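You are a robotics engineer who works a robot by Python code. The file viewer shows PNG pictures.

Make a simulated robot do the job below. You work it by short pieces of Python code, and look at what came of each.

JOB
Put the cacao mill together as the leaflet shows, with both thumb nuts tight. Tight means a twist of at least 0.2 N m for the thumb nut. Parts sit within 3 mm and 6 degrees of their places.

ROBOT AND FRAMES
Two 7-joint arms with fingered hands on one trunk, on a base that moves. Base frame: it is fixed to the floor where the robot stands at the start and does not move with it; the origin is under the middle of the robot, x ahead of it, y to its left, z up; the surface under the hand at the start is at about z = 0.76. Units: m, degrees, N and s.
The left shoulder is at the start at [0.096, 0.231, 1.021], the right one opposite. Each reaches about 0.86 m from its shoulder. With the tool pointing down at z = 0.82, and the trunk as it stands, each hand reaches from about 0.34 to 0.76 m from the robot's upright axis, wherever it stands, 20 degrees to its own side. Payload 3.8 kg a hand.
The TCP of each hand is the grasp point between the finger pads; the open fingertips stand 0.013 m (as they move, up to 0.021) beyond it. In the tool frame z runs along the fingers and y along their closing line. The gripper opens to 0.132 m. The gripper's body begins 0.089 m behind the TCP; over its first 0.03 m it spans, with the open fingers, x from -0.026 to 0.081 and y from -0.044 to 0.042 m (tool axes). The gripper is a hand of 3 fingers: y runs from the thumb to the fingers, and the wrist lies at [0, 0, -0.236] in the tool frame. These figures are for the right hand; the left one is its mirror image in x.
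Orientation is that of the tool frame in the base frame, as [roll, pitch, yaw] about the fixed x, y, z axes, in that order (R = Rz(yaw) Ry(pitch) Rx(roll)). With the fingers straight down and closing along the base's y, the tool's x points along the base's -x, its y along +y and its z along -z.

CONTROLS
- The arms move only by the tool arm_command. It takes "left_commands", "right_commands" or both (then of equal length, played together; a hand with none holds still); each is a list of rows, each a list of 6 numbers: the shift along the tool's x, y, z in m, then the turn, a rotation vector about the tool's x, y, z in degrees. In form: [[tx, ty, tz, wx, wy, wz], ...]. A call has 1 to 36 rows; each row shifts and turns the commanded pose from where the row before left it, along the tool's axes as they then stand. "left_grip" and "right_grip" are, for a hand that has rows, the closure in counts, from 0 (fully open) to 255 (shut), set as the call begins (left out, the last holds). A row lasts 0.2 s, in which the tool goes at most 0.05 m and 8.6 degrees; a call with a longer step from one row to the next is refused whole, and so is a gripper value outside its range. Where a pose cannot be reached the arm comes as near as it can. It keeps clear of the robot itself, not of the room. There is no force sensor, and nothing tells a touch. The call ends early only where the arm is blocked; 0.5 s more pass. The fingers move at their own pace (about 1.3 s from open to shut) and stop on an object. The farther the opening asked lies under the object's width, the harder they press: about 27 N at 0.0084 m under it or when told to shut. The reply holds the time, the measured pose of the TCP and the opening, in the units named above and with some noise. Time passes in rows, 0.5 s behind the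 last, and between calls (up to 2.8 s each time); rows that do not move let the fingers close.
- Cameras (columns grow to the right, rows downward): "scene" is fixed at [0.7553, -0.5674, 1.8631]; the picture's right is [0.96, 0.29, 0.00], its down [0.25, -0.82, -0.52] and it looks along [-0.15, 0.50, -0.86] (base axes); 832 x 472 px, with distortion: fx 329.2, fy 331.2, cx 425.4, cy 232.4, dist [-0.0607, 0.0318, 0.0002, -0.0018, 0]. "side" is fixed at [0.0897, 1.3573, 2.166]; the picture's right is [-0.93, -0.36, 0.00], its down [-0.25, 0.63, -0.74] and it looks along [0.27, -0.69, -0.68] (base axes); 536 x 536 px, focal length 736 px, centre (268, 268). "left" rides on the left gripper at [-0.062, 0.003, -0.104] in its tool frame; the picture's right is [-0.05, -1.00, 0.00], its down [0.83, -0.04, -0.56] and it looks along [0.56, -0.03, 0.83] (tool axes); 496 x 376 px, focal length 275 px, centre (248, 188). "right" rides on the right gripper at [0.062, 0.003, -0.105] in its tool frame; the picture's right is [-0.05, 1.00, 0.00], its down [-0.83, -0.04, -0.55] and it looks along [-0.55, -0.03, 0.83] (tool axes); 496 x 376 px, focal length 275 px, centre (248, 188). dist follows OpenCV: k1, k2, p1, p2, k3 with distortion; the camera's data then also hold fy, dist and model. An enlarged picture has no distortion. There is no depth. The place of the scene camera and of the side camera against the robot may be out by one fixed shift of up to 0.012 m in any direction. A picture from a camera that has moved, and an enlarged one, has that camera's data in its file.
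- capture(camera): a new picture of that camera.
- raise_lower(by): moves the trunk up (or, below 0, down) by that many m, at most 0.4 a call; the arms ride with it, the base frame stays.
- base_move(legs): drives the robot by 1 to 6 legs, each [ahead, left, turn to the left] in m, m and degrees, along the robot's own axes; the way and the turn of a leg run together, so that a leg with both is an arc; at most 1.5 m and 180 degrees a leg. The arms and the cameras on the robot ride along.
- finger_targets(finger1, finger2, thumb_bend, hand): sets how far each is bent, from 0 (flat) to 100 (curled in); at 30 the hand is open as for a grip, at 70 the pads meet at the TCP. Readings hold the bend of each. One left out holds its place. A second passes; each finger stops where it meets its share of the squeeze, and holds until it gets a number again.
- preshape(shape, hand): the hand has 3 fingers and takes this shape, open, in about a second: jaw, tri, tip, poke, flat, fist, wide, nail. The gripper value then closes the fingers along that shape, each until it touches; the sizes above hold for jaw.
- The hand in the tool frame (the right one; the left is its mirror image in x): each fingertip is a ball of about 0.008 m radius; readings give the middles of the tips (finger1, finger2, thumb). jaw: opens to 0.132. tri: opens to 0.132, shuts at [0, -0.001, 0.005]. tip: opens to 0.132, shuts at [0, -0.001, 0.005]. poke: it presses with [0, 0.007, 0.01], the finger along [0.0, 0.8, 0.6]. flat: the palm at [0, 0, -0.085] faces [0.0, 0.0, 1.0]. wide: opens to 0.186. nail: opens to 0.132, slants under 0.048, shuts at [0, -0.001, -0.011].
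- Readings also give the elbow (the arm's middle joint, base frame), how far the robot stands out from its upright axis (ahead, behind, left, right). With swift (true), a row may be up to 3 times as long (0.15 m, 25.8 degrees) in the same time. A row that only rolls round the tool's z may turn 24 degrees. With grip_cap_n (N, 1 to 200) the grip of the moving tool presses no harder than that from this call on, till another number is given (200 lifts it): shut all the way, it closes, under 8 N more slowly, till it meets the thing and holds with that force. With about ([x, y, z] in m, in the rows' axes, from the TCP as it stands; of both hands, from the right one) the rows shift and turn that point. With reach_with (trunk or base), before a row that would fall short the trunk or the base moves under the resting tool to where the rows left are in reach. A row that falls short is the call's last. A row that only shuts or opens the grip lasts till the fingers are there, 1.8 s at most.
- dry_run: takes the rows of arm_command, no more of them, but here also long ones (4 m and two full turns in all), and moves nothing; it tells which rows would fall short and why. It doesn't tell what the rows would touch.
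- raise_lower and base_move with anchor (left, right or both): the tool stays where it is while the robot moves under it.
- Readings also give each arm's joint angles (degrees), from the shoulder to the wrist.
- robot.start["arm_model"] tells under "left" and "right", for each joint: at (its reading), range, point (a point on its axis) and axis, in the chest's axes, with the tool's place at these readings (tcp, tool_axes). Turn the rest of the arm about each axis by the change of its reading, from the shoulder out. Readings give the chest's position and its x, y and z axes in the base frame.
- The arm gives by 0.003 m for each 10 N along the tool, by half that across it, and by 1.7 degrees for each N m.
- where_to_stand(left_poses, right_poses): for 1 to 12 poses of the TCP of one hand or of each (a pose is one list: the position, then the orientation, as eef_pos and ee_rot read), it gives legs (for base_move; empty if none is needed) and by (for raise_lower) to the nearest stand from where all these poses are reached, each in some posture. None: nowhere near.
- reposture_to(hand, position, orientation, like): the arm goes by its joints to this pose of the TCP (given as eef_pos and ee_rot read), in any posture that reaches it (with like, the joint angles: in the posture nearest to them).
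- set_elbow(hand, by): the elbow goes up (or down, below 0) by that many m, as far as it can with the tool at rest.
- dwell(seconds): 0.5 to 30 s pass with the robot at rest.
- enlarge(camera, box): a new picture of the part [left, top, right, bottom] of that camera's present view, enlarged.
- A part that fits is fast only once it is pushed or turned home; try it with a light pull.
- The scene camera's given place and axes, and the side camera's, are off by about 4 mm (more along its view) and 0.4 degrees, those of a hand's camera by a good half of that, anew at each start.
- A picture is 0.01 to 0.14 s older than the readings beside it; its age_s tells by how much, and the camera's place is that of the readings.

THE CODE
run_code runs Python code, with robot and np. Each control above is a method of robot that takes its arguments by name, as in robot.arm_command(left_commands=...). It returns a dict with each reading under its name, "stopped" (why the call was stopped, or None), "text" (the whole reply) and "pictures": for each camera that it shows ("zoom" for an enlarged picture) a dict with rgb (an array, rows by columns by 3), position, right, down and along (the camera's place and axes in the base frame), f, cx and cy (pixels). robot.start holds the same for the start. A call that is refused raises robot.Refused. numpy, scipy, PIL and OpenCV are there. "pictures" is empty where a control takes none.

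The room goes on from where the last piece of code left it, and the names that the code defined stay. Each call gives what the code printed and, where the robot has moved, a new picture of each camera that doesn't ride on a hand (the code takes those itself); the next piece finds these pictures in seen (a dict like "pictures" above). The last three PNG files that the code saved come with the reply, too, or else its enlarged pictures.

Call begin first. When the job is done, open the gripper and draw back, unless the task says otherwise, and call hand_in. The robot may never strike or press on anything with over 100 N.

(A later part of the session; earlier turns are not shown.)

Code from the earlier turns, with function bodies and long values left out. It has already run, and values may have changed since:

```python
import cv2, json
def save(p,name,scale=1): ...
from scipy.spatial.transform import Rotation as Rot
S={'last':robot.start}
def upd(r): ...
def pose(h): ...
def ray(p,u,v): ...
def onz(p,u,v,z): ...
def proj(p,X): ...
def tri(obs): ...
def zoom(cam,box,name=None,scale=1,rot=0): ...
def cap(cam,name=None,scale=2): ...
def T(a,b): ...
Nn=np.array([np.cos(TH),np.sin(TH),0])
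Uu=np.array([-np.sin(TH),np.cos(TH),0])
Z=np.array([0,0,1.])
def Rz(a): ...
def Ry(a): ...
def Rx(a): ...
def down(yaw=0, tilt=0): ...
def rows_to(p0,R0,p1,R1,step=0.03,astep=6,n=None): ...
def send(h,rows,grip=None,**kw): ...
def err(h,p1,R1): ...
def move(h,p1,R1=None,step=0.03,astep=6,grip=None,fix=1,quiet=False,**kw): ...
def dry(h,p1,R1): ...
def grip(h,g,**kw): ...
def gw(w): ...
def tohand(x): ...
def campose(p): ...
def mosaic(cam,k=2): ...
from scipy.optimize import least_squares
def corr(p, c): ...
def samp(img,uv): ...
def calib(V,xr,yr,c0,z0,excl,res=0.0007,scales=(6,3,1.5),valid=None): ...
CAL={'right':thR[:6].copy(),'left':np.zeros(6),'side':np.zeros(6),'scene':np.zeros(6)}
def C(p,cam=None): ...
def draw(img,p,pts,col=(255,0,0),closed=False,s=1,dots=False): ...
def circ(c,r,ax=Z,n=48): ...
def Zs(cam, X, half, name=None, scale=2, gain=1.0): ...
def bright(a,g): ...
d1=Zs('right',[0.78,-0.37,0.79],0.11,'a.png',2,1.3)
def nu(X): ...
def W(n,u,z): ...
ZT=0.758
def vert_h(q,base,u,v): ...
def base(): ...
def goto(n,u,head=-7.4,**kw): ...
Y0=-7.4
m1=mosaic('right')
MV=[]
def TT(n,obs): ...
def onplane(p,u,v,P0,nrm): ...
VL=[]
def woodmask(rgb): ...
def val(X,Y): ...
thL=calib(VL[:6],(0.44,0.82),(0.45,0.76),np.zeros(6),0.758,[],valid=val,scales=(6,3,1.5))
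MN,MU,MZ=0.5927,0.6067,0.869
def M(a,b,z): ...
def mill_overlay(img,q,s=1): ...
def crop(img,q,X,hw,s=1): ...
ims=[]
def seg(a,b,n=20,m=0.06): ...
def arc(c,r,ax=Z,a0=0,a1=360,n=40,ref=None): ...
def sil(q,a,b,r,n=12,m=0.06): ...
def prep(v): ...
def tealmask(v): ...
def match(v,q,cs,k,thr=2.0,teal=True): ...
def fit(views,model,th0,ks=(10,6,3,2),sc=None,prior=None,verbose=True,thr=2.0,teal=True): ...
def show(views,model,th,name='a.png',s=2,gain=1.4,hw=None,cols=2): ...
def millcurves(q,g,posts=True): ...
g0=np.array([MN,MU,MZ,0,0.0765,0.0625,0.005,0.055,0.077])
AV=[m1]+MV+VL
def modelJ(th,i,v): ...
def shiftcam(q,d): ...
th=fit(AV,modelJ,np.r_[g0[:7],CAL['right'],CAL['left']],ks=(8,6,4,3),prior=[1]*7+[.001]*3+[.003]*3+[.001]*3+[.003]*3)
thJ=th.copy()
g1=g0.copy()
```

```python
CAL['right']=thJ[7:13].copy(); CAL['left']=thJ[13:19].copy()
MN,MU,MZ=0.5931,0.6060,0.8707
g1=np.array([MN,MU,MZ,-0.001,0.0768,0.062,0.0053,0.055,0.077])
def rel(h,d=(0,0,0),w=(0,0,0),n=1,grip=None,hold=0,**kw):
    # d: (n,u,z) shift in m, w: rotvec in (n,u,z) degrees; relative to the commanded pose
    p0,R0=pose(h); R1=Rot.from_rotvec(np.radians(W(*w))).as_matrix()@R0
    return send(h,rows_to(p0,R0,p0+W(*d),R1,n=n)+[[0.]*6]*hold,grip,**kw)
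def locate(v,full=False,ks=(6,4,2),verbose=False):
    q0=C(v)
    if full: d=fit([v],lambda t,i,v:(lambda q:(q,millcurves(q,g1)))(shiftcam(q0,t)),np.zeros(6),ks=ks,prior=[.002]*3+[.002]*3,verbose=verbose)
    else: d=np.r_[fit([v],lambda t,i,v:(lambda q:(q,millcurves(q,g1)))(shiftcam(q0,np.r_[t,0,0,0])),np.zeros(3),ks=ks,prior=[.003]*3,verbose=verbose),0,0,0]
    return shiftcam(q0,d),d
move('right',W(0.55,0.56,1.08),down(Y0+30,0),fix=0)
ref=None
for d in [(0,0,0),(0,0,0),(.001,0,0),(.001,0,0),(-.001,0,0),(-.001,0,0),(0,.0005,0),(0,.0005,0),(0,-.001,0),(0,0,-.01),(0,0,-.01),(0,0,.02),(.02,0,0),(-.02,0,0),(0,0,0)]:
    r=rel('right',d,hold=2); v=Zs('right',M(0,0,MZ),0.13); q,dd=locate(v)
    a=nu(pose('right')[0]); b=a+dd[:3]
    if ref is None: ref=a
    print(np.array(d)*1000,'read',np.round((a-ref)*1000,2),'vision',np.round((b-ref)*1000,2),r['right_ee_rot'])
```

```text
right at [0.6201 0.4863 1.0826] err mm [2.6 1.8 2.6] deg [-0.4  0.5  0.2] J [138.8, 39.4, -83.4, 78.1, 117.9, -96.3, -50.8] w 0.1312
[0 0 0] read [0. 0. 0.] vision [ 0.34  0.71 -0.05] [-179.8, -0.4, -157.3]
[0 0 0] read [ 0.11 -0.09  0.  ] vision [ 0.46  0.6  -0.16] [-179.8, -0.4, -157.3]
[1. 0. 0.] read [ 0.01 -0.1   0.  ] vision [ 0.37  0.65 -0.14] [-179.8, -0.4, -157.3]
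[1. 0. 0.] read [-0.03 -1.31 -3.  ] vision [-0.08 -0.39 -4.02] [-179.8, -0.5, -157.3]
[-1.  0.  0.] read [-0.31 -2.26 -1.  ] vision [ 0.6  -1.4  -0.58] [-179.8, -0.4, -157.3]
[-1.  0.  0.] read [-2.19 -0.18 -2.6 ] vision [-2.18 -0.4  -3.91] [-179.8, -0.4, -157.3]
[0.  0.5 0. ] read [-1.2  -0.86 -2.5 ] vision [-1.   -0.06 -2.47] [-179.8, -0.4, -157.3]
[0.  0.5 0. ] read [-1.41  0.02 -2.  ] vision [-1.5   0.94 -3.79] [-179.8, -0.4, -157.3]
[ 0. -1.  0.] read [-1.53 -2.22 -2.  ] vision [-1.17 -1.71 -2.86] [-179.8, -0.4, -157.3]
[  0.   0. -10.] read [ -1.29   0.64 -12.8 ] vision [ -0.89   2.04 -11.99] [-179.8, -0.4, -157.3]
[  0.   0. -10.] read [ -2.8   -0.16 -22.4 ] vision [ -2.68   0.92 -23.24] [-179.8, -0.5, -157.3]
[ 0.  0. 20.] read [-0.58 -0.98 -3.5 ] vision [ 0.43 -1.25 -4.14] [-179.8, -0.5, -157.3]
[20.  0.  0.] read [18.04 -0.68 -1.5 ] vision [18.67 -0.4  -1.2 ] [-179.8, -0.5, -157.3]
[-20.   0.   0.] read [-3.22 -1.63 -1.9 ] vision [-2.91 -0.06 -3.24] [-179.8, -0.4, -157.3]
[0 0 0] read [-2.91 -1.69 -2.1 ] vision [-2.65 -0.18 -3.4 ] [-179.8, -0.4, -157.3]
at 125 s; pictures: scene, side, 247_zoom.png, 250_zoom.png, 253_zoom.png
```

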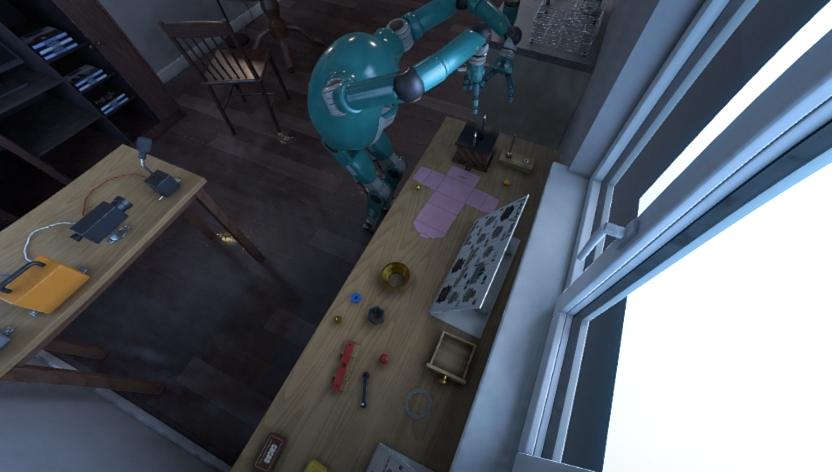

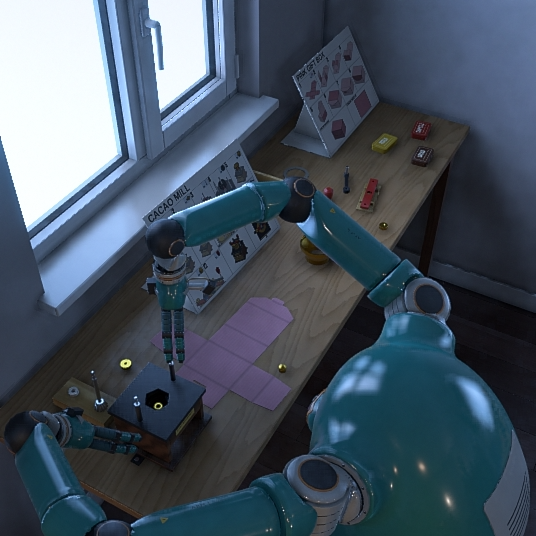

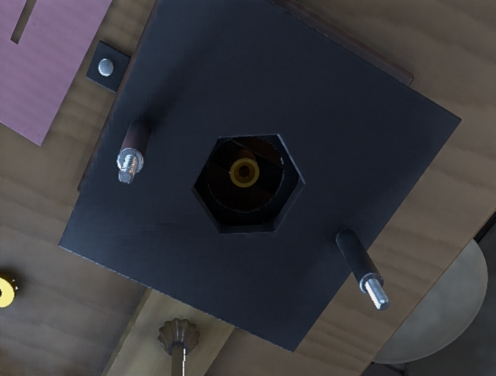

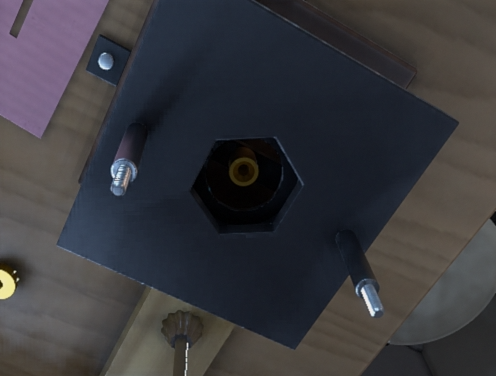

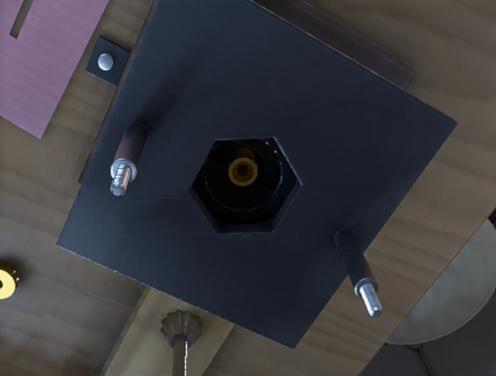

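```python
cum=np.zeros(3)
def probe(tag):
    v=zoom('right',BOX); v['cam']='right'; q,dd=locate(v); a=nu(pose('right')[0]); b=a+dd[:3]
    print(tag,'cum',np.round(cum*1000,2),'read',np.round((a-ref)*1000,2),'vis',np.round((b-ref)*1000,2),S['last']['t'],np.round(v['along'],4)); return b
uv=proj(C(cap('right'),'right'),M(0,0,MZ)); BOX=[uv[0]-120,max(0,uv[1]-91),uv[0]+120,max(0,uv[1]-91)+182]
probe('start')
for i in range(8):
    d=np.array([0.0002,0,0]); cum+=d; rel('right',d); probe('0.2')
upd(robot.dwell(seconds=2)); probe('dwell')
for i in range(4):
    d=np.array([0,0.00002,0]); cum+=d; rel('right',d); probe('0.02')
for i in range(3):
    rel('right',w=(0,0,0.5)); probe('rot')
for i in range(4):
    d=np.array([0,0,-0.002]); cum+=d; rel('right',d,n=10); probe('10rows')
save(np.zeros((8,8,3),np.uint8),'a.png')
```

```text
start cum [0. 0. 0.] read [-2.91 -1.69 -2.1 ] vis [-2.63 -0.19 -3.38] 124.5 [ 0.5182  0.181  -0.8359]
0.2 cum [0.2 0.  0. ] read [-2.75 -0.56 -2.  ] vis [-3.2   0.6  -3.15] 125.1 [ 0.5183  0.1833 -0.8353]
0.2 cum [0.4 0.  0. ] read [-2.74 -0.66 -2.1 ] vis [-3.19  0.52 -3.19] 125.4 [ 0.5183  0.1832 -0.8353]
0.2 cum [0.6 0.  0. ] read [-1.71 -0.83 -3.3 ] vis [-0.69  0.27 -4.22] 126.1 [ 0.5185  0.1815 -0.8356]
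0.2 cum [0.8 0.  0. ] read [-1.93 -0.65 -3.2 ] vis [-1.12  0.51 -4.1 ] 126.3 [ 0.5186  0.1818 -0.8355]
0.2 cum [1. 0. 0.] read [-0.54 -0.47 -2.7 ] vis [-0.71 -0.14 -3.77] 126.9 [ 0.5177  0.1819 -0.8359]
0.2 cum [1.2 0.  0. ] read [-0.54 -0.47 -2.8 ] vis [-0.71 -0.18 -3.88] 127.2 [ 0.5176  0.1818 -0.836 ]
0.2 cum [1.4 0.  0. ] read [-0.54 -0.47 -2.9 ] vis [-0.73 -0.13 -3.93] 127.5 [ 0.5176  0.1819 -0.836 ]
0.2 cum [1.6 0.  0. ] read [-0.54 -0.47 -2.9 ] vis [-0.72 -0.19 -3.96] 127.8 [ 0.5176  0.1819 -0.836 ]
dwell cum [1.6 0.  0. ] read [ 0.52  0.67 -3.2 ] vis [ 0.57  1.36 -4.56] 129.8 [ 0.5188  0.1821 -0.8353]
0.02 cum [1.6  0.02 0.  ] read [ 0.52  0.67 -3.2 ] vis [ 0.56  1.35 -4.51] 130.1 [ 0.5188  0.1821 -0.8353]
0.02 cum [1.6  0.04 0.  ] read [ 0.52  0.67 -3.2 ] vis [ 0.54  1.32 -4.5 ] 130.4 [ 0.5188  0.1821 -0.8352]
0.02 cum [1.6  0.06 0.  ] read [ 0.52  0.67 -3.2 ] vis [ 0.56  1.33 -4.53] 130.7 [ 0.5188  0.1821 -0.8353]
0.02 cum [1.6  0.08 0.  ] read [ 0.52  0.67 -3.2 ] vis [ 0.54  1.32 -4.52] 131.0 [ 0.5188  0.1821 -0.8353]
rot cum [1.6  0.08 0.  ] read [-0.68 -0.19 -3.1 ] vis [ 0.58  0.67 -3.65] 131.5 [ 0.516   0.1883 -0.8356]
rot cum [1.6  0.08 0.  ] read [-0.54 -0.47 -1.  ] vis [ 0.1   0.83 -0.6 ] 132.0 [ 0.5144  0.191  -0.836 ]
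rot cum [1.6  0.08 0.  ] read [-0.56 -0.37 -0.5 ] vis [ 0.22  0.64 -1.15] 132.6 [ 0.5138  0.1973 -0.8349]
10rows cum [ 1.6   0.08 -2.  ] read [ 0.67 -0.52 -4.7 ] vis [ 1.4  -0.09 -7.08] 134.7 [ 0.5125  0.197  -0.8359]
10rows cum [ 1.6   0.08 -4.  ] read [ 0.04 -1.1  -7.1 ] vis [ 1.37 -1.2  -8.35] 136.8 [ 0.5121  0.1969 -0.8361]
10rows cum [ 1.6   0.08 -6.  ] read [-0.25 -1.14 -9.6 ] vis [  1.78  -0.13 -10.22] 138.9 [ 0.5121  0.1978 -0.8359]
10rows cum [ 1.6   0.08 -8.  ] read [  0.    -0.81 -11.2 ] vis [  0.84   0.51 -11.46] 141.0 [ 0.5127  0.1963 -0.8358]
at 141 s; pictures: scene, side, a.png
```

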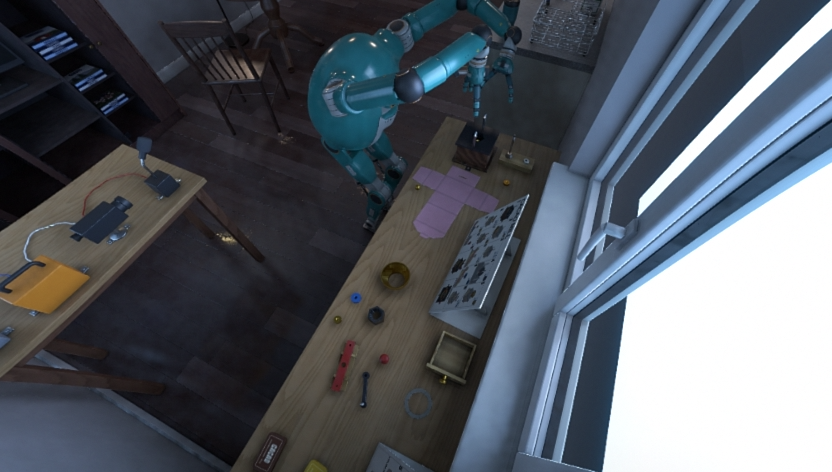

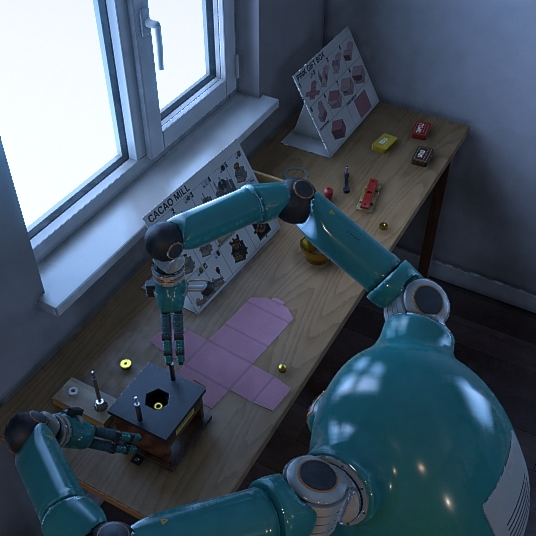

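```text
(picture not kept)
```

```python
CMD={}
def reset_cmd(hs=('left','right')):
    for h in hs: p,R=pose(h); CMD[h]=[p,R,1]
reset_cmd()
def send(h,rows,grip=None,free=True,**kw):
    r=None
    for i in range(0,len(rows),36):
        a={h+'_commands':rows[i:i+36]}
        if grip is not None: a[h+'_grip']=int(grip)
        r=upd(robot.arm_command(**a,**kw))
        p,R,k=CMD[h]
        for row in rows[i:i+36]:
            p=p+R@np.array(row[:3]); R=R@Rot.from_rotvec(np.radians(row[3:])).as_matrix()
        CMD[h]=[p,R,k]
        if r['stopped']: print('STOPPED:',r['stopped']); reset_cmd([h]); return r
    pm,Rm=pose(h); p,R,k=CMD[h]; dv=Rot.from_matrix(Rm@R.T).as_rotvec()
    if free:
        if np.linalg.norm(pm-p)>0.006 or np.degrees(np.linalg.norm(dv))>2:
            print('  off the aim by',np.round(nu(pm-p)*1000,1),np.round(np.degrees(dv),1),[l for l in r['text'].split('\n') if ':' not in l or 'short' in l]); reset_cmd([h])
        elif np.abs(np.array(rows)).sum()>0.002:
            k=min(k+1,5); CMD[h]=[p+(pm-p)/k,Rot.from_rotvec(dv/k).as_matrix()@R,k]
    return r
def move(h,p1,R1=None,step=0.03,astep=6,grip=None,quiet=False,free=True,hold=1,**kw):
    p0,R0,_=CMD[h]; p1=np.array(p1,float)
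    if R1 is None: R1=R0
    r=send(h,rows_to(p0,R0,p1,R1,step,astep)+[[0.]*6]*hold,grip,free,**kw)
    e,a=err(h,p1,R1)
    if not quiet: print(h,'at',nu(pose(h)[0]),'err',np.round(nu(e),1),np.round(nu(a),1),'J',[int(j) for j in r[h+'_joint angles']],'w',r[h+'_width'])
    return r
def rel(h,d=(0,0,0),w=(0,0,0),n=1,grip=None,hold=1,free=False,quiet=True,**kw):
    p0,R0,_=CMD[h]; R1=Rot.from_rotvec(np.radians(W(*w))).as_matrix()@R0
    r=send(h,rows_to(p0,R0,p0+W(*d),R1,n=n)+[[0.]*6]*hold,grip,free,**kw)
    if not quiet: print(h,'at',nu(pose(h)[0]),'lag',np.round(lag(h),1),'w',r[h+'_width'])
    return r
def lag(h): return nu(pose(h)[0]-CMD[h][0])*1000
def lagrot(h): return np.degrees(nu(Rot.from_matrix(pose(h)[1]@CMD[h][1].T).as_rotvec()))
def dry(h,p1,R1,p0=None):
    p0,R0,_=CMD[h]; rows=rows_to(p0,R0,np.array(p1,float),R1,0.05,8)
    if len(rows)>36: rows=rows_to(p0,R0,np.array(p1,float),R1,n=36)
    print(robot.dry_run(**{h+'_commands':rows})['text'].split('\n'+h+' fingertips')[0])
def bnu(): return nu(np.r_[base()[:2],0])[:2]
_goto=goto
def goto(n,u,head=-7.4):
    r=_goto(n,u,head); reset_cmd(); return r
def trunk(by):
    r=upd(robot.raise_lower(by=by)); reset_cmd(); print('trunk',r['trunk travel left (down, up)'],r['stopped']); return r
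def left_travel():
    b=bnu(); p=nu(CMD['left'][0])
    if p[2]<1.08: move('left',W(p[0],p[1]+0.03,1.10),quiet=True)
    move('left',W(b[0]+0.40,b[1]+0.28,1.12),down(Y0+90,-30))
def blank(): save(np.zeros((8,8,3),np.uint8),'a.png')
left_travel()
move('right',W(0.50,0.33,1.10),down(Y0+30,5))
goto(0.07,-0.10); goto(0.17,-0.10)
RDR=down(Y0+90,20)
dry('right',W(0.822,-0.29,0.92),RDR)
dry('right',W(0.822,-0.28,0.787),RDR)
```

```text
left at [0.4664 0.8309 1.1204] err [-0.1 -0.5  0.4] [ 0.3 -0.1  0. ] J [137, 105, -87, 106, -41, 90, 37] w 0.1314
right at [0.4994 0.3301 1.1003] err [-0.6  0.1  0.3] [-0.2 -0.1  0.2] J [136, 82, -79, 110, 118, -98, -60] w 0.1312
base [ 0.0716 -0.1068] -7.3 stopped None t 152.6
base [ 0.1725 -0.1   ] -7.4 stopped None t 154.3
every row is in reach
every row is in reach
at 154 s; pictures: scene, side
```

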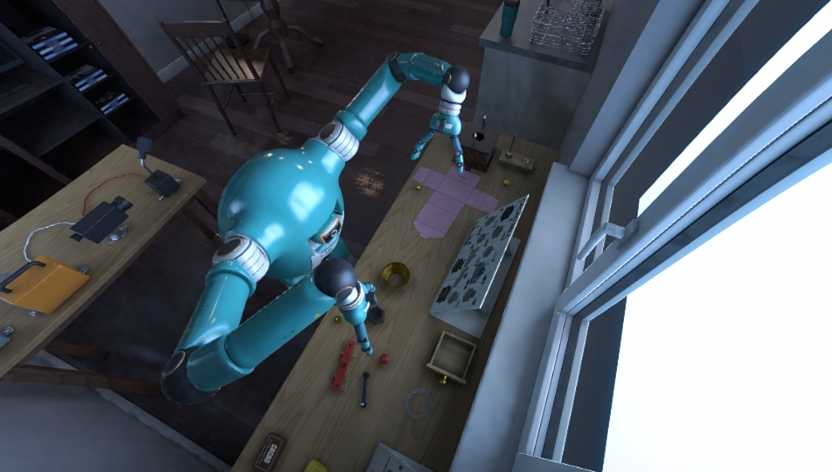

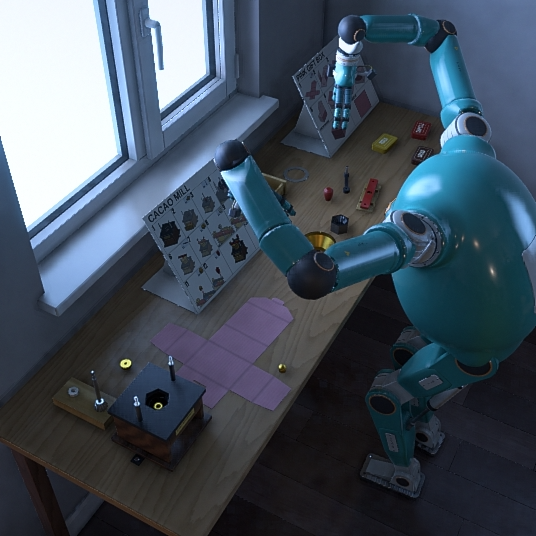

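```python
move('right',W(0.76,-0.33,1.02),down(Y0+80,15))
move('right',W(0.815,-0.30,0.87),RDR,hold=3)
d2=Zs('right',W(0.822,-0.26,0.79),0.12)
def drawer_curves(T,g):
    # T=(origin at the middle of the panel's inner face, bottom), R: x back, y left, z up
    o,R=T; hw,L,h,pw,pt,ph=g; P=lambda x,y,z:o+R@np.array([x,y,z])
    return [seg(P(0,hw,h),P(L,hw,h)),seg(P(0,-hw,h),P(L,-hw,h)),seg(P(L,-hw,h),P(L,hw,h)),
            seg(P(0,-pw,ph),P(0,pw,ph)),seg(P(-pt,-pw,ph),P(-pt,pw,ph)),seg(P(-pt,pw,ph),P(0,pw,ph),5,0.2),seg(P(-pt,-pw,ph),P(0,-pw,ph),5,0.2)]
def mD(th,i,v):
    return C(v),drawer_curves((W(th[0],th[1],ZT),Rz(Y0+90+np.degrees(th[2]))),th[3:9])
thD=fit([d1,d2],mD,[0.822,-0.308,0,0.0565,0.111,0.041,0.0625,0.010,0.049],ks=(8,5,3,2),prior=[.01,.01,.05]+[.002]*6)
print(thD); show([d1,d2],mD,thD,s=1.5)
```

```text
right at [ 0.7614 -0.3314  1.0199] err [ 1.4 -1.4 -0.1] [ 0.2 -0.   0.1] J [116, 69, -75, 76, 113, -88, -135] w 0.1312
right at [ 0.8174 -0.3005  0.8693] err [ 2.4 -0.5 -0.7] [-0.   0.3  0.1] J [104, 55, -77, 59, 113, -77, -156] w 0.1312
fit: n [109, 110] med px [0.28, 0.35]
[ 0.8241 -0.3095  0.0025  0.0571  0.1126  0.0418  0.0634  0.0091  0.049 ]
at 159 s; pictures: scene, side, a.png
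```

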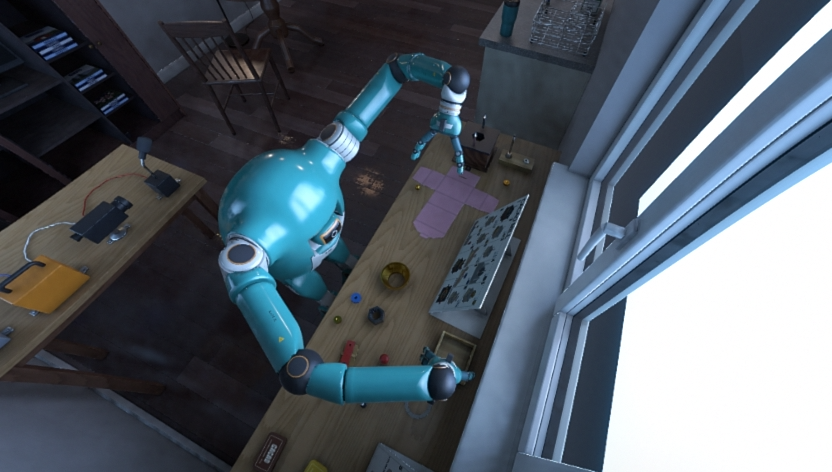

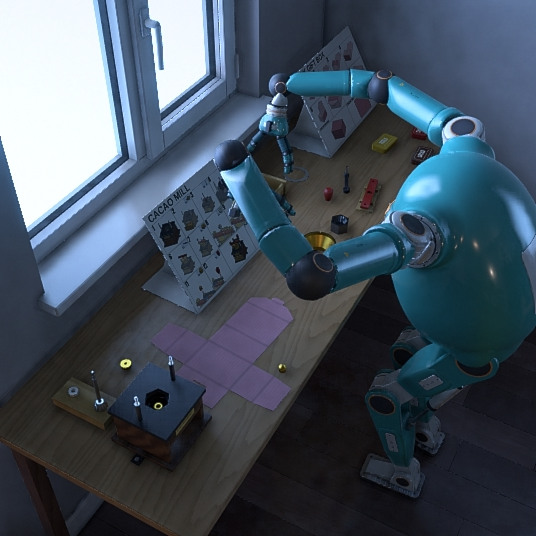

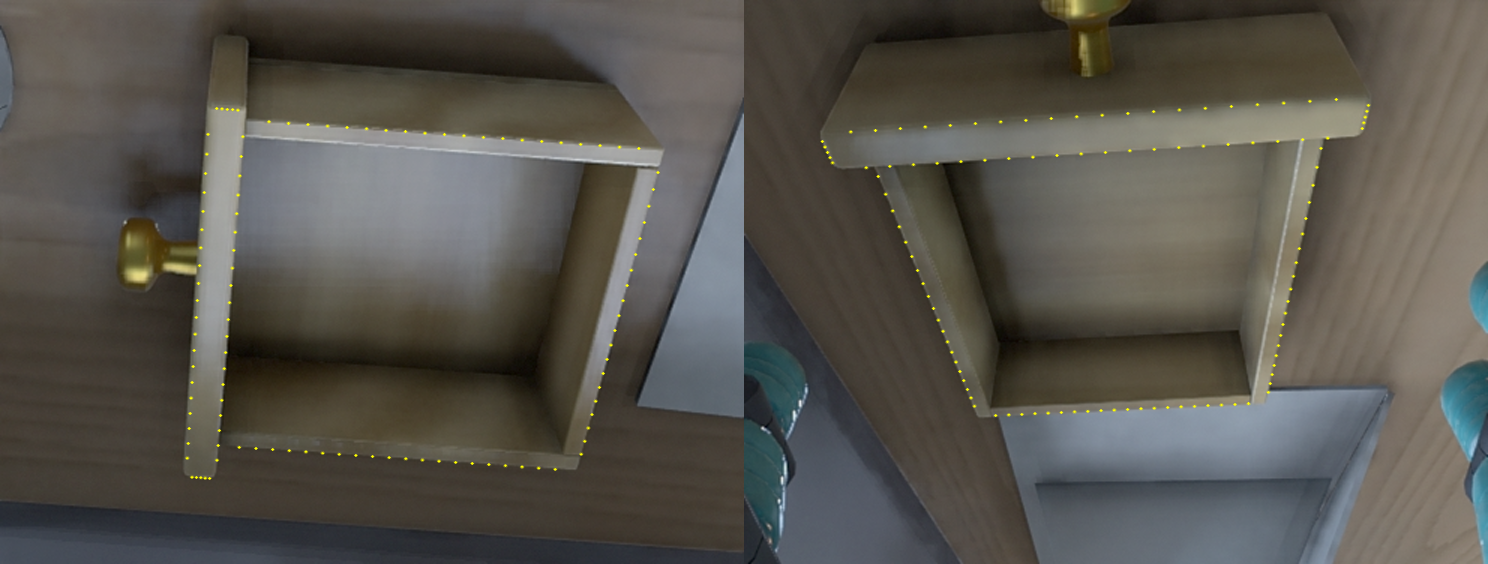

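```python
move('right',W(0.824,-0.279,0.835),RDR,step=0.015)
move('right',W(0.824,-0.279,0.787),RDR,step=0.008)
c=cap('right'); save(bright(c['rgb'],1.4),'a.png',1.5)
r=grip('right',255,grip_cap_n=18); r=rel('right',hold=3)
print(r['right_width'],r['right_fingertips'],lag('right'))
c=cap('right'); save(bright(c['rgb'],1.4),'b.png',1.5)
```

```text
right at [ 0.8243 -0.2756  0.834 ] err [ 0.3  3.4 -1. ] [-0.   0.3  0.1] J [103, 50, -79, 54, 112, -74, -157] w 0.1312
right at [ 0.8247 -0.2799  0.7863] err [ 0.7 -0.9 -0.7] [-0.   0.3  0.1] J [98, 48, -78, 51, 111, -70, -160] w 0.1312
0.1106 [[0.0123, 0.0628, 0.0054], [-0.0121, 0.0629, 0.0049], [0.0001, -0.0631, 0.0053]] [ 0.7011 -0.9143 -0.26  ]
at 164 s; pictures: scene, side, a.png, b.png
```

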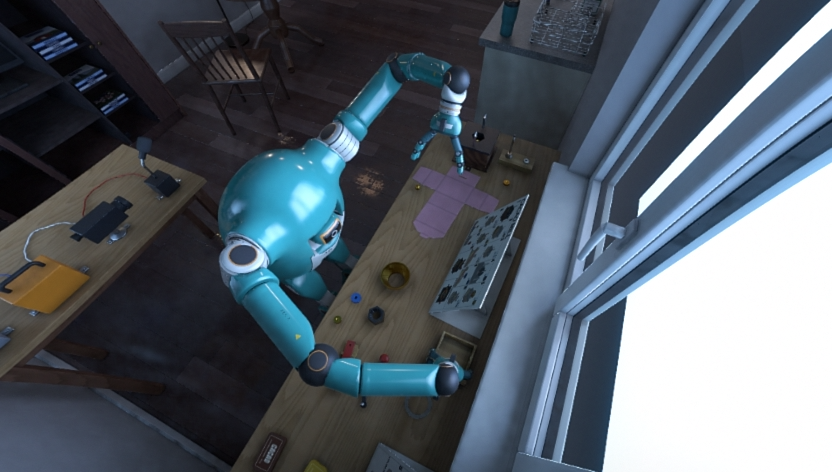

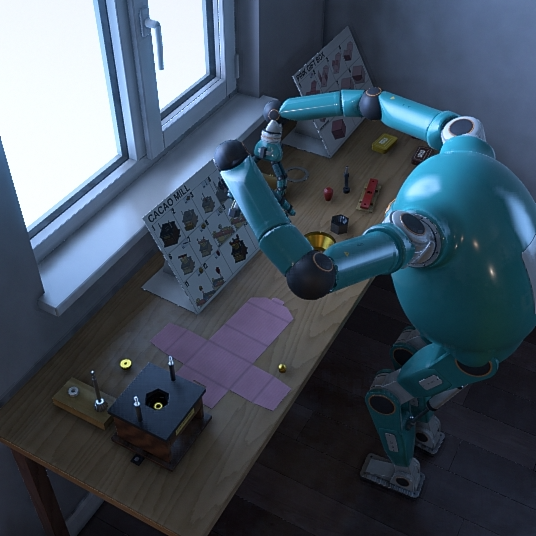

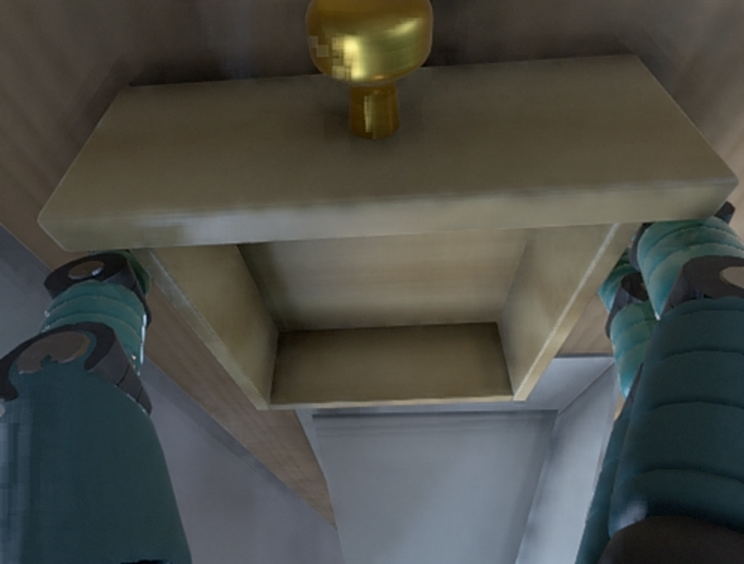

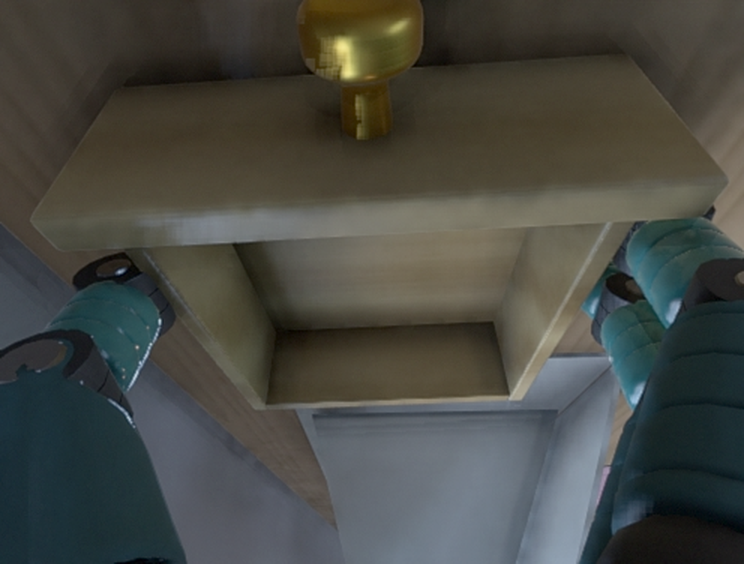

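```python
g_before=mosaic('right')
move('right',W(0.824,-0.285,0.81),RDR,step=0.006)
move('right',W(0.80,-0.32,0.92),RDR,step=0.015)
g_after=mosaic('right'); save(bright(g_after['rgb'],1.4),'a.png')
move('right',W(0.66,-0.33,1.0),down(Y0+70,20),step=0.02)
move('right',W(0.56,-0.25,1.03),down(Y0,20),step=0.02,astep=4)
```

```text
right at [ 0.8229 -0.2857  0.8099] err [-1.1 -0.7 -0.1] [-0.1  0.1 -0.1] J [100, 50, -80, 54, 113, -71, -159] w 0.1106
right at [ 0.7994 -0.3202  0.9211] err [-0.6 -0.2  1.1] [-0.1  0.1 -0.1] J [108, 62, -77, 65, 114, -81, -154] w 0.1105
right at [ 0.6597 -0.3296  1.0002] err [-0.3  0.4  0.2] [-0.4  0.  -0.1] J [114, 89, -75, 110, 114, -74, -113] w 0.1105
right at [ 0.5584 -0.2499  1.0292] err [-1.6  0.1 -0.8] [-0.2 -0.4  0.1] J [134, 77, -76, 138, 100, -86, 0] w 0.1105
at 173 s; pictures: scene, side, a.png
```

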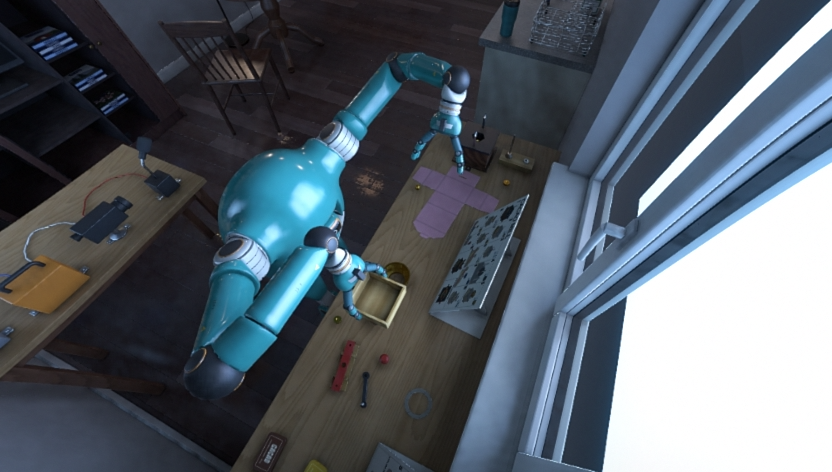

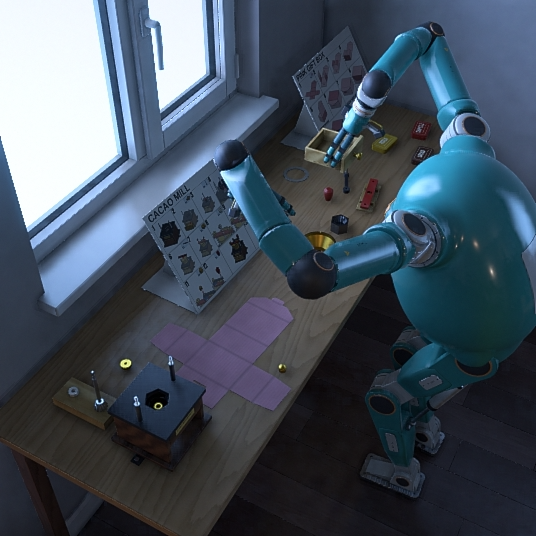

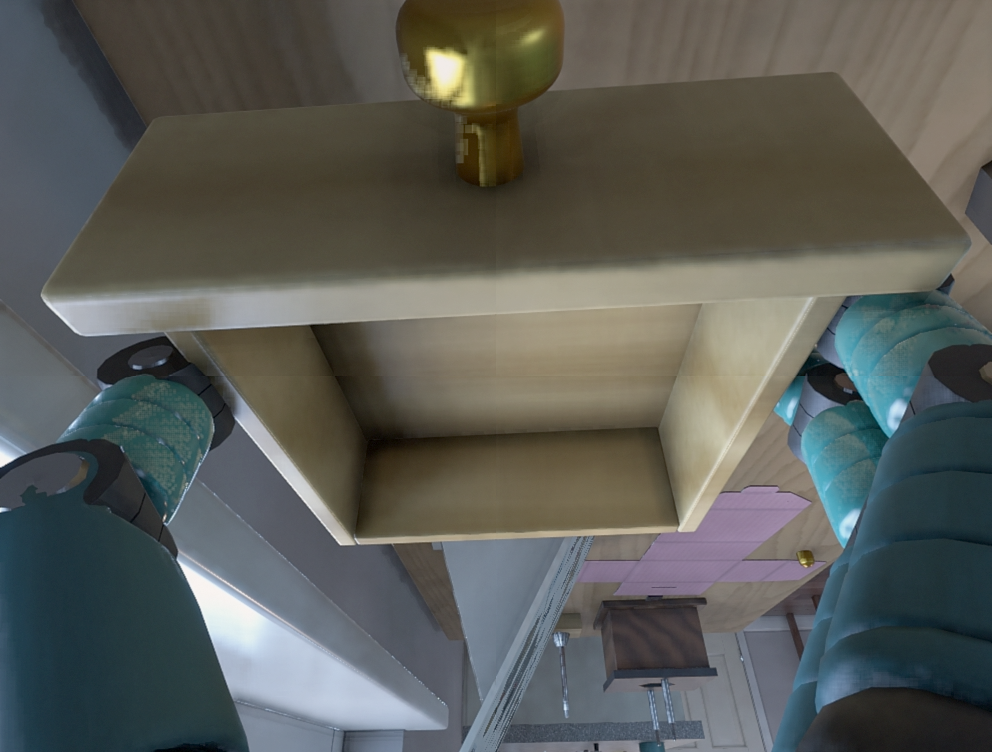

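```python
sc0=robot.start['pictures']['scene']
for n,u,v,z in [('chair leg',235,135,0),('chair leg',284,137,0),('chair seat',262,77,0.45),('other table',206,181,0.75),('other table leg',263,260,0),('other table b',0,370,0.75)]: print(n,nu(onz(sc0,u,v,z)))
goto(0.02,-0.10); goto(0.0,0.70)
RI=down(Y0,20)
dry('right',W(0.42,0.606,0.80),RI)
dry('right',W(0.50,0.606,0.80),RI)
```

```text
chair leg [-1.4467  0.7724 -0.    ]
chair leg [-1.0552  0.9153 -0.    ]
chair seat [-1.1318  1.0209  0.45  ]
other table [-0.453  -0.0076  0.75  ]
other table leg [-0.4976 -0.0461  0.    ]
other table b [-0.4696 -0.8593  0.75  ]
base [ 0.0177 -0.0992] -7.2 stopped None t 175.1
base [0.0034 0.7243] -7.3 stopped None t 182.7
every row is in reach
every row is in reach
at 183 s; pictures: scene, side
```

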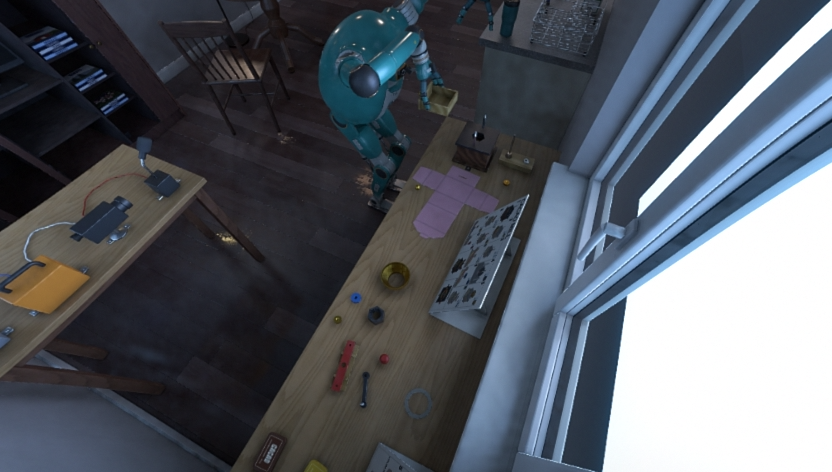

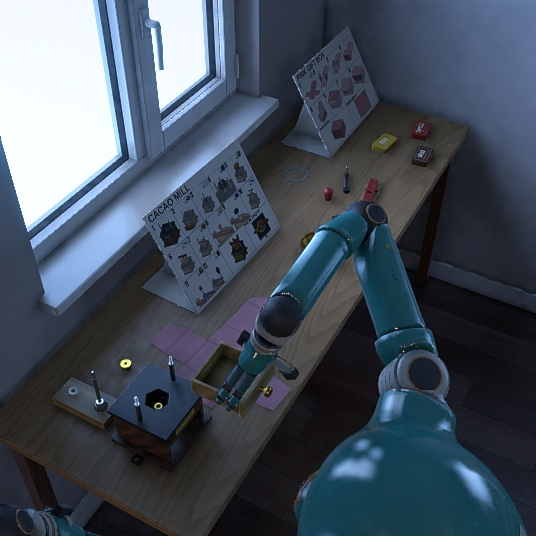

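```python
move('right',W(0.40,0.56,0.98),RI,step=0.02)
move('right',W(0.41,0.606,0.85),RI,step=0.02)
move('right',W(0.415,0.606,0.805),RI,step=0.01)
move('left',W(0.48,0.90,0.97),down(Y0+90,-42))
move('left',W(0.49,0.83,0.835),down(Y0+90,-44),step=0.02,hold=3)
a=mosaic('right'); save(bright(a['rgb'],1.4),'a.png')
b=Zs('left',W(0.48,0.65,0.80),0.11,'b.png',2,1.5)
```

```text
right at [0.4023 0.5598 0.9809] err [ 2.3 -0.2  0.9] [0.3 0.  0.4] J [126, 79, -79, 141, 92, -82, 0] w 0.1099
right at [0.4093 0.6039 0.8483] err [-0.7 -2.1 -1.7] [0.1 0.1 0.2] J [112, 62, -90, 138, 66, -78, 15] w 0.1099
right at [0.4154 0.6041 0.8043] err [ 0.4 -1.9 -0.7] [ 0.1  0.1 -0.3] J [107, 59, -94, 135, 58, -76, 16] w 0.1099
left at [0.4786 0.8972 0.9711] err [-1.4 -2.8  1.1] [ 0.1  0.1 -0.1] J [118, 89, -96, 108, -38, 54, 24] w 0.1314
left at [0.4898 0.8297 0.834 ] err [-0.2 -0.3 -1. ] [-0.1 -0.1  0.1] J [107, 74, -101, 106, -39, 33, 18] w 0.1314
at 191 s; pictures: scene, side, a.png, b.png
```

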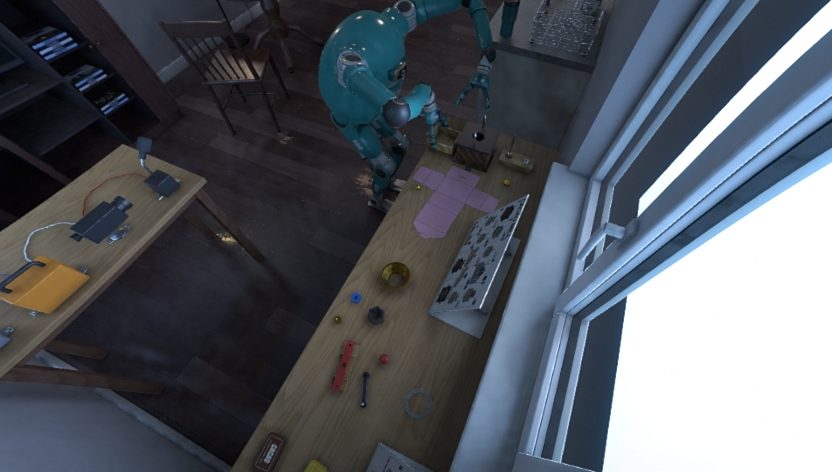

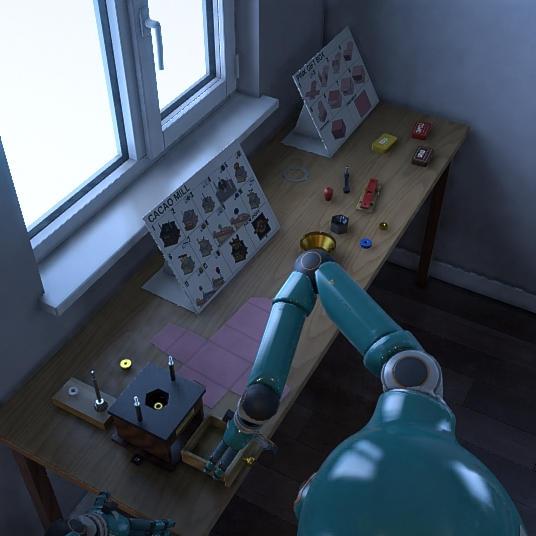

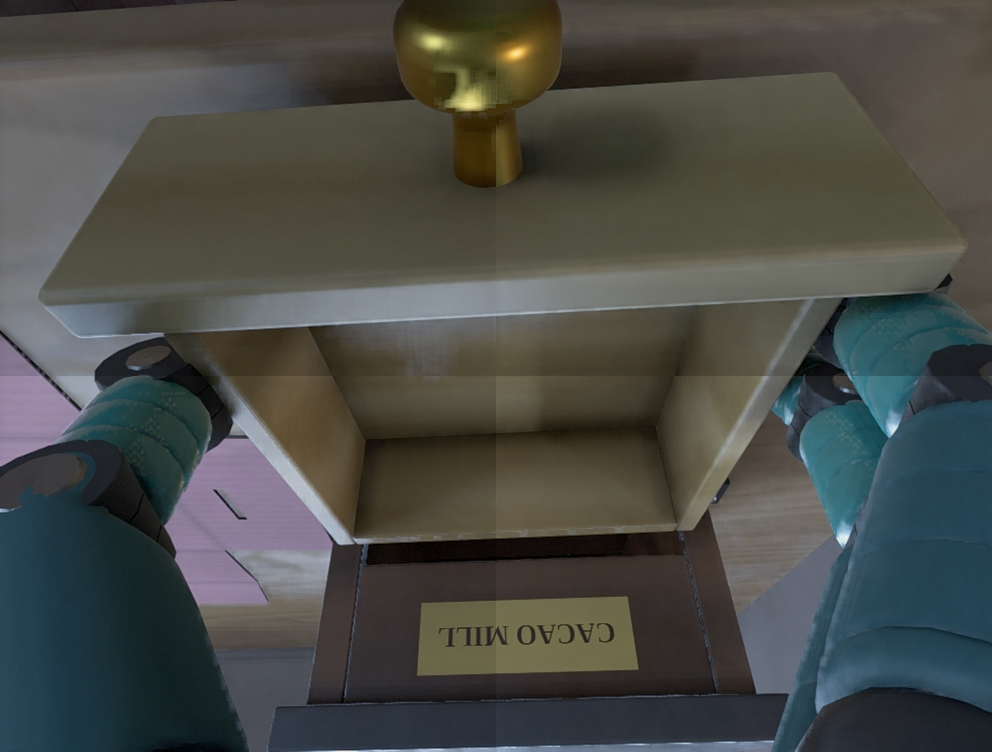

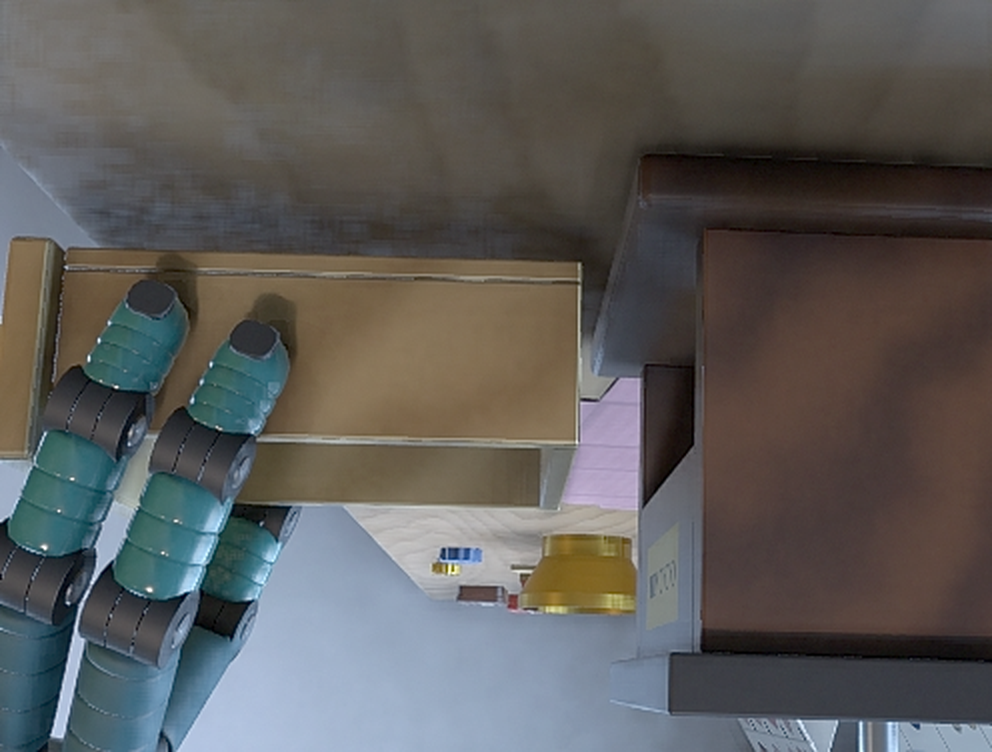

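```python
qa,qb=C(a),C(b)
for n,u,v,uu in [('dr bottom back',582,263,.663),('dr top back',579,444,.663),('dr bottom front',66,248,.663),('wall bottom',705,230,.676),('open top near',694,445,.664),('open top far',641,512,.548),('open bottom far',645,365,.548),('dr top back far',561,509,.549),('base top',640,196,.688)]:
    print(n,nu(onplane(qb,u/2,v/2,Uu*uu,Uu)))
for n,u,v,nn in [('dr R',338,545,.498),('dr L',693,529,.498),('open R',363,566,.523),('open L',686,554,.523)]:
    print(n,nu(onplane(qa,u,v,Nn*nn,Nn)))
def mD6(th,i,v):
    return C(v),drawer_curves((W(*th[:3]),Rot.from_rotvec(W(*th[3:6])).as_matrix()@Rz(Y0)),thD[3:9])
t=fit([a],mD6,[0.385,0.604,0.776,0,0,0],ks=(20,12,6,3),prior=[.01]*3+[.05]*3); print(t[:3],np.degrees(t[3:]))
show([a],mD6,t,s=1)
```

```text
dr bottom back [0.4978 0.663  0.7772]
dr top back [0.4983 0.663  0.8169]
dr bottom front [0.3871 0.663  0.7783]
wall bottom [0.5228 0.676  0.773 ]
open top near [0.5225 0.664  0.8165]
open top far [0.5219 0.548  0.8172]
open bottom far [0.5222 0.548  0.7729]
dr top back far [0.4983 0.549  0.8172]
base top [0.5081 0.688  0.7704]
dr R [0.498  0.5463 0.8179]
dr L [0.498  0.6604 0.8166]
open R [0.523  0.5479 0.8169]
open L [0.523  0.6636 0.8164]
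fit: n [101] med px [0.41]
[0.385  0.6038 0.7761] [-0.5557  0.1826 -0.318 ]
at 191 s; pictures: a.png
```

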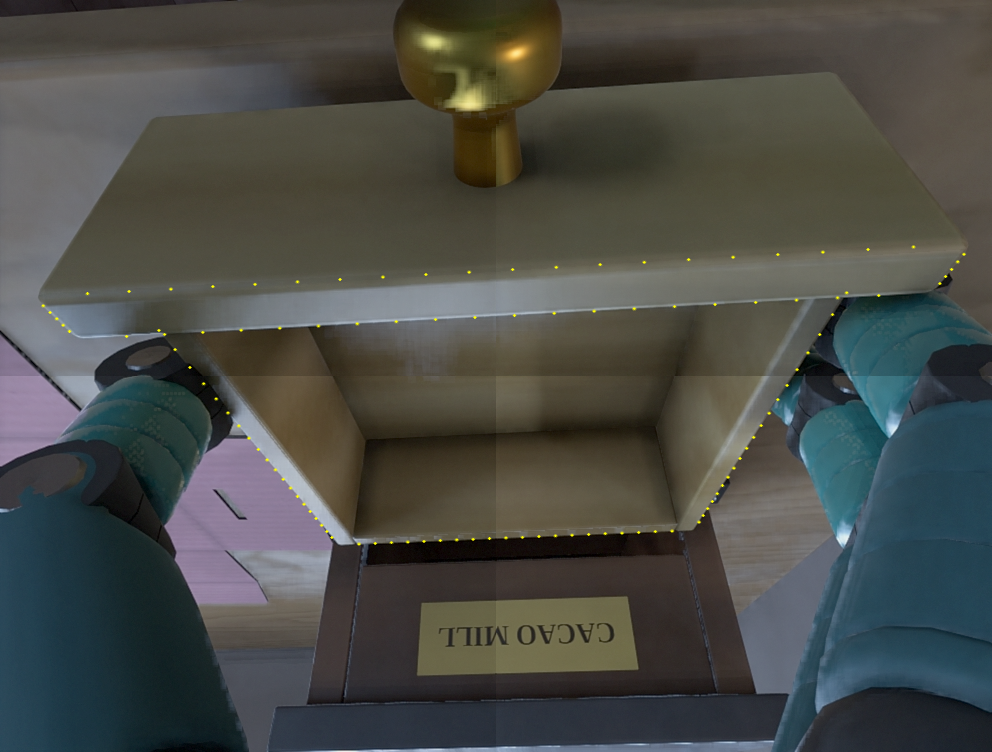

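```python
rel('right',(0.010,0.0007,-0.002),(0.5,-0.1,0),n=3,free=True)
rel('right',(0.010,0,-0.001),n=4,free=True,quiet=False)
a=Zs('right',W(0.522,0.606,0.815),0.08,'a.png',2,1.6)
b=Zs('left',W(0.515,0.663,0.795),0.045,'b.png',2,1.6)
```

```text
right at [0.4343 0.605  0.8006] lag [-0.5 -0.7 -0.9] w 0.1099
at 193 s; pictures: scene, side, a.png, b.png
```

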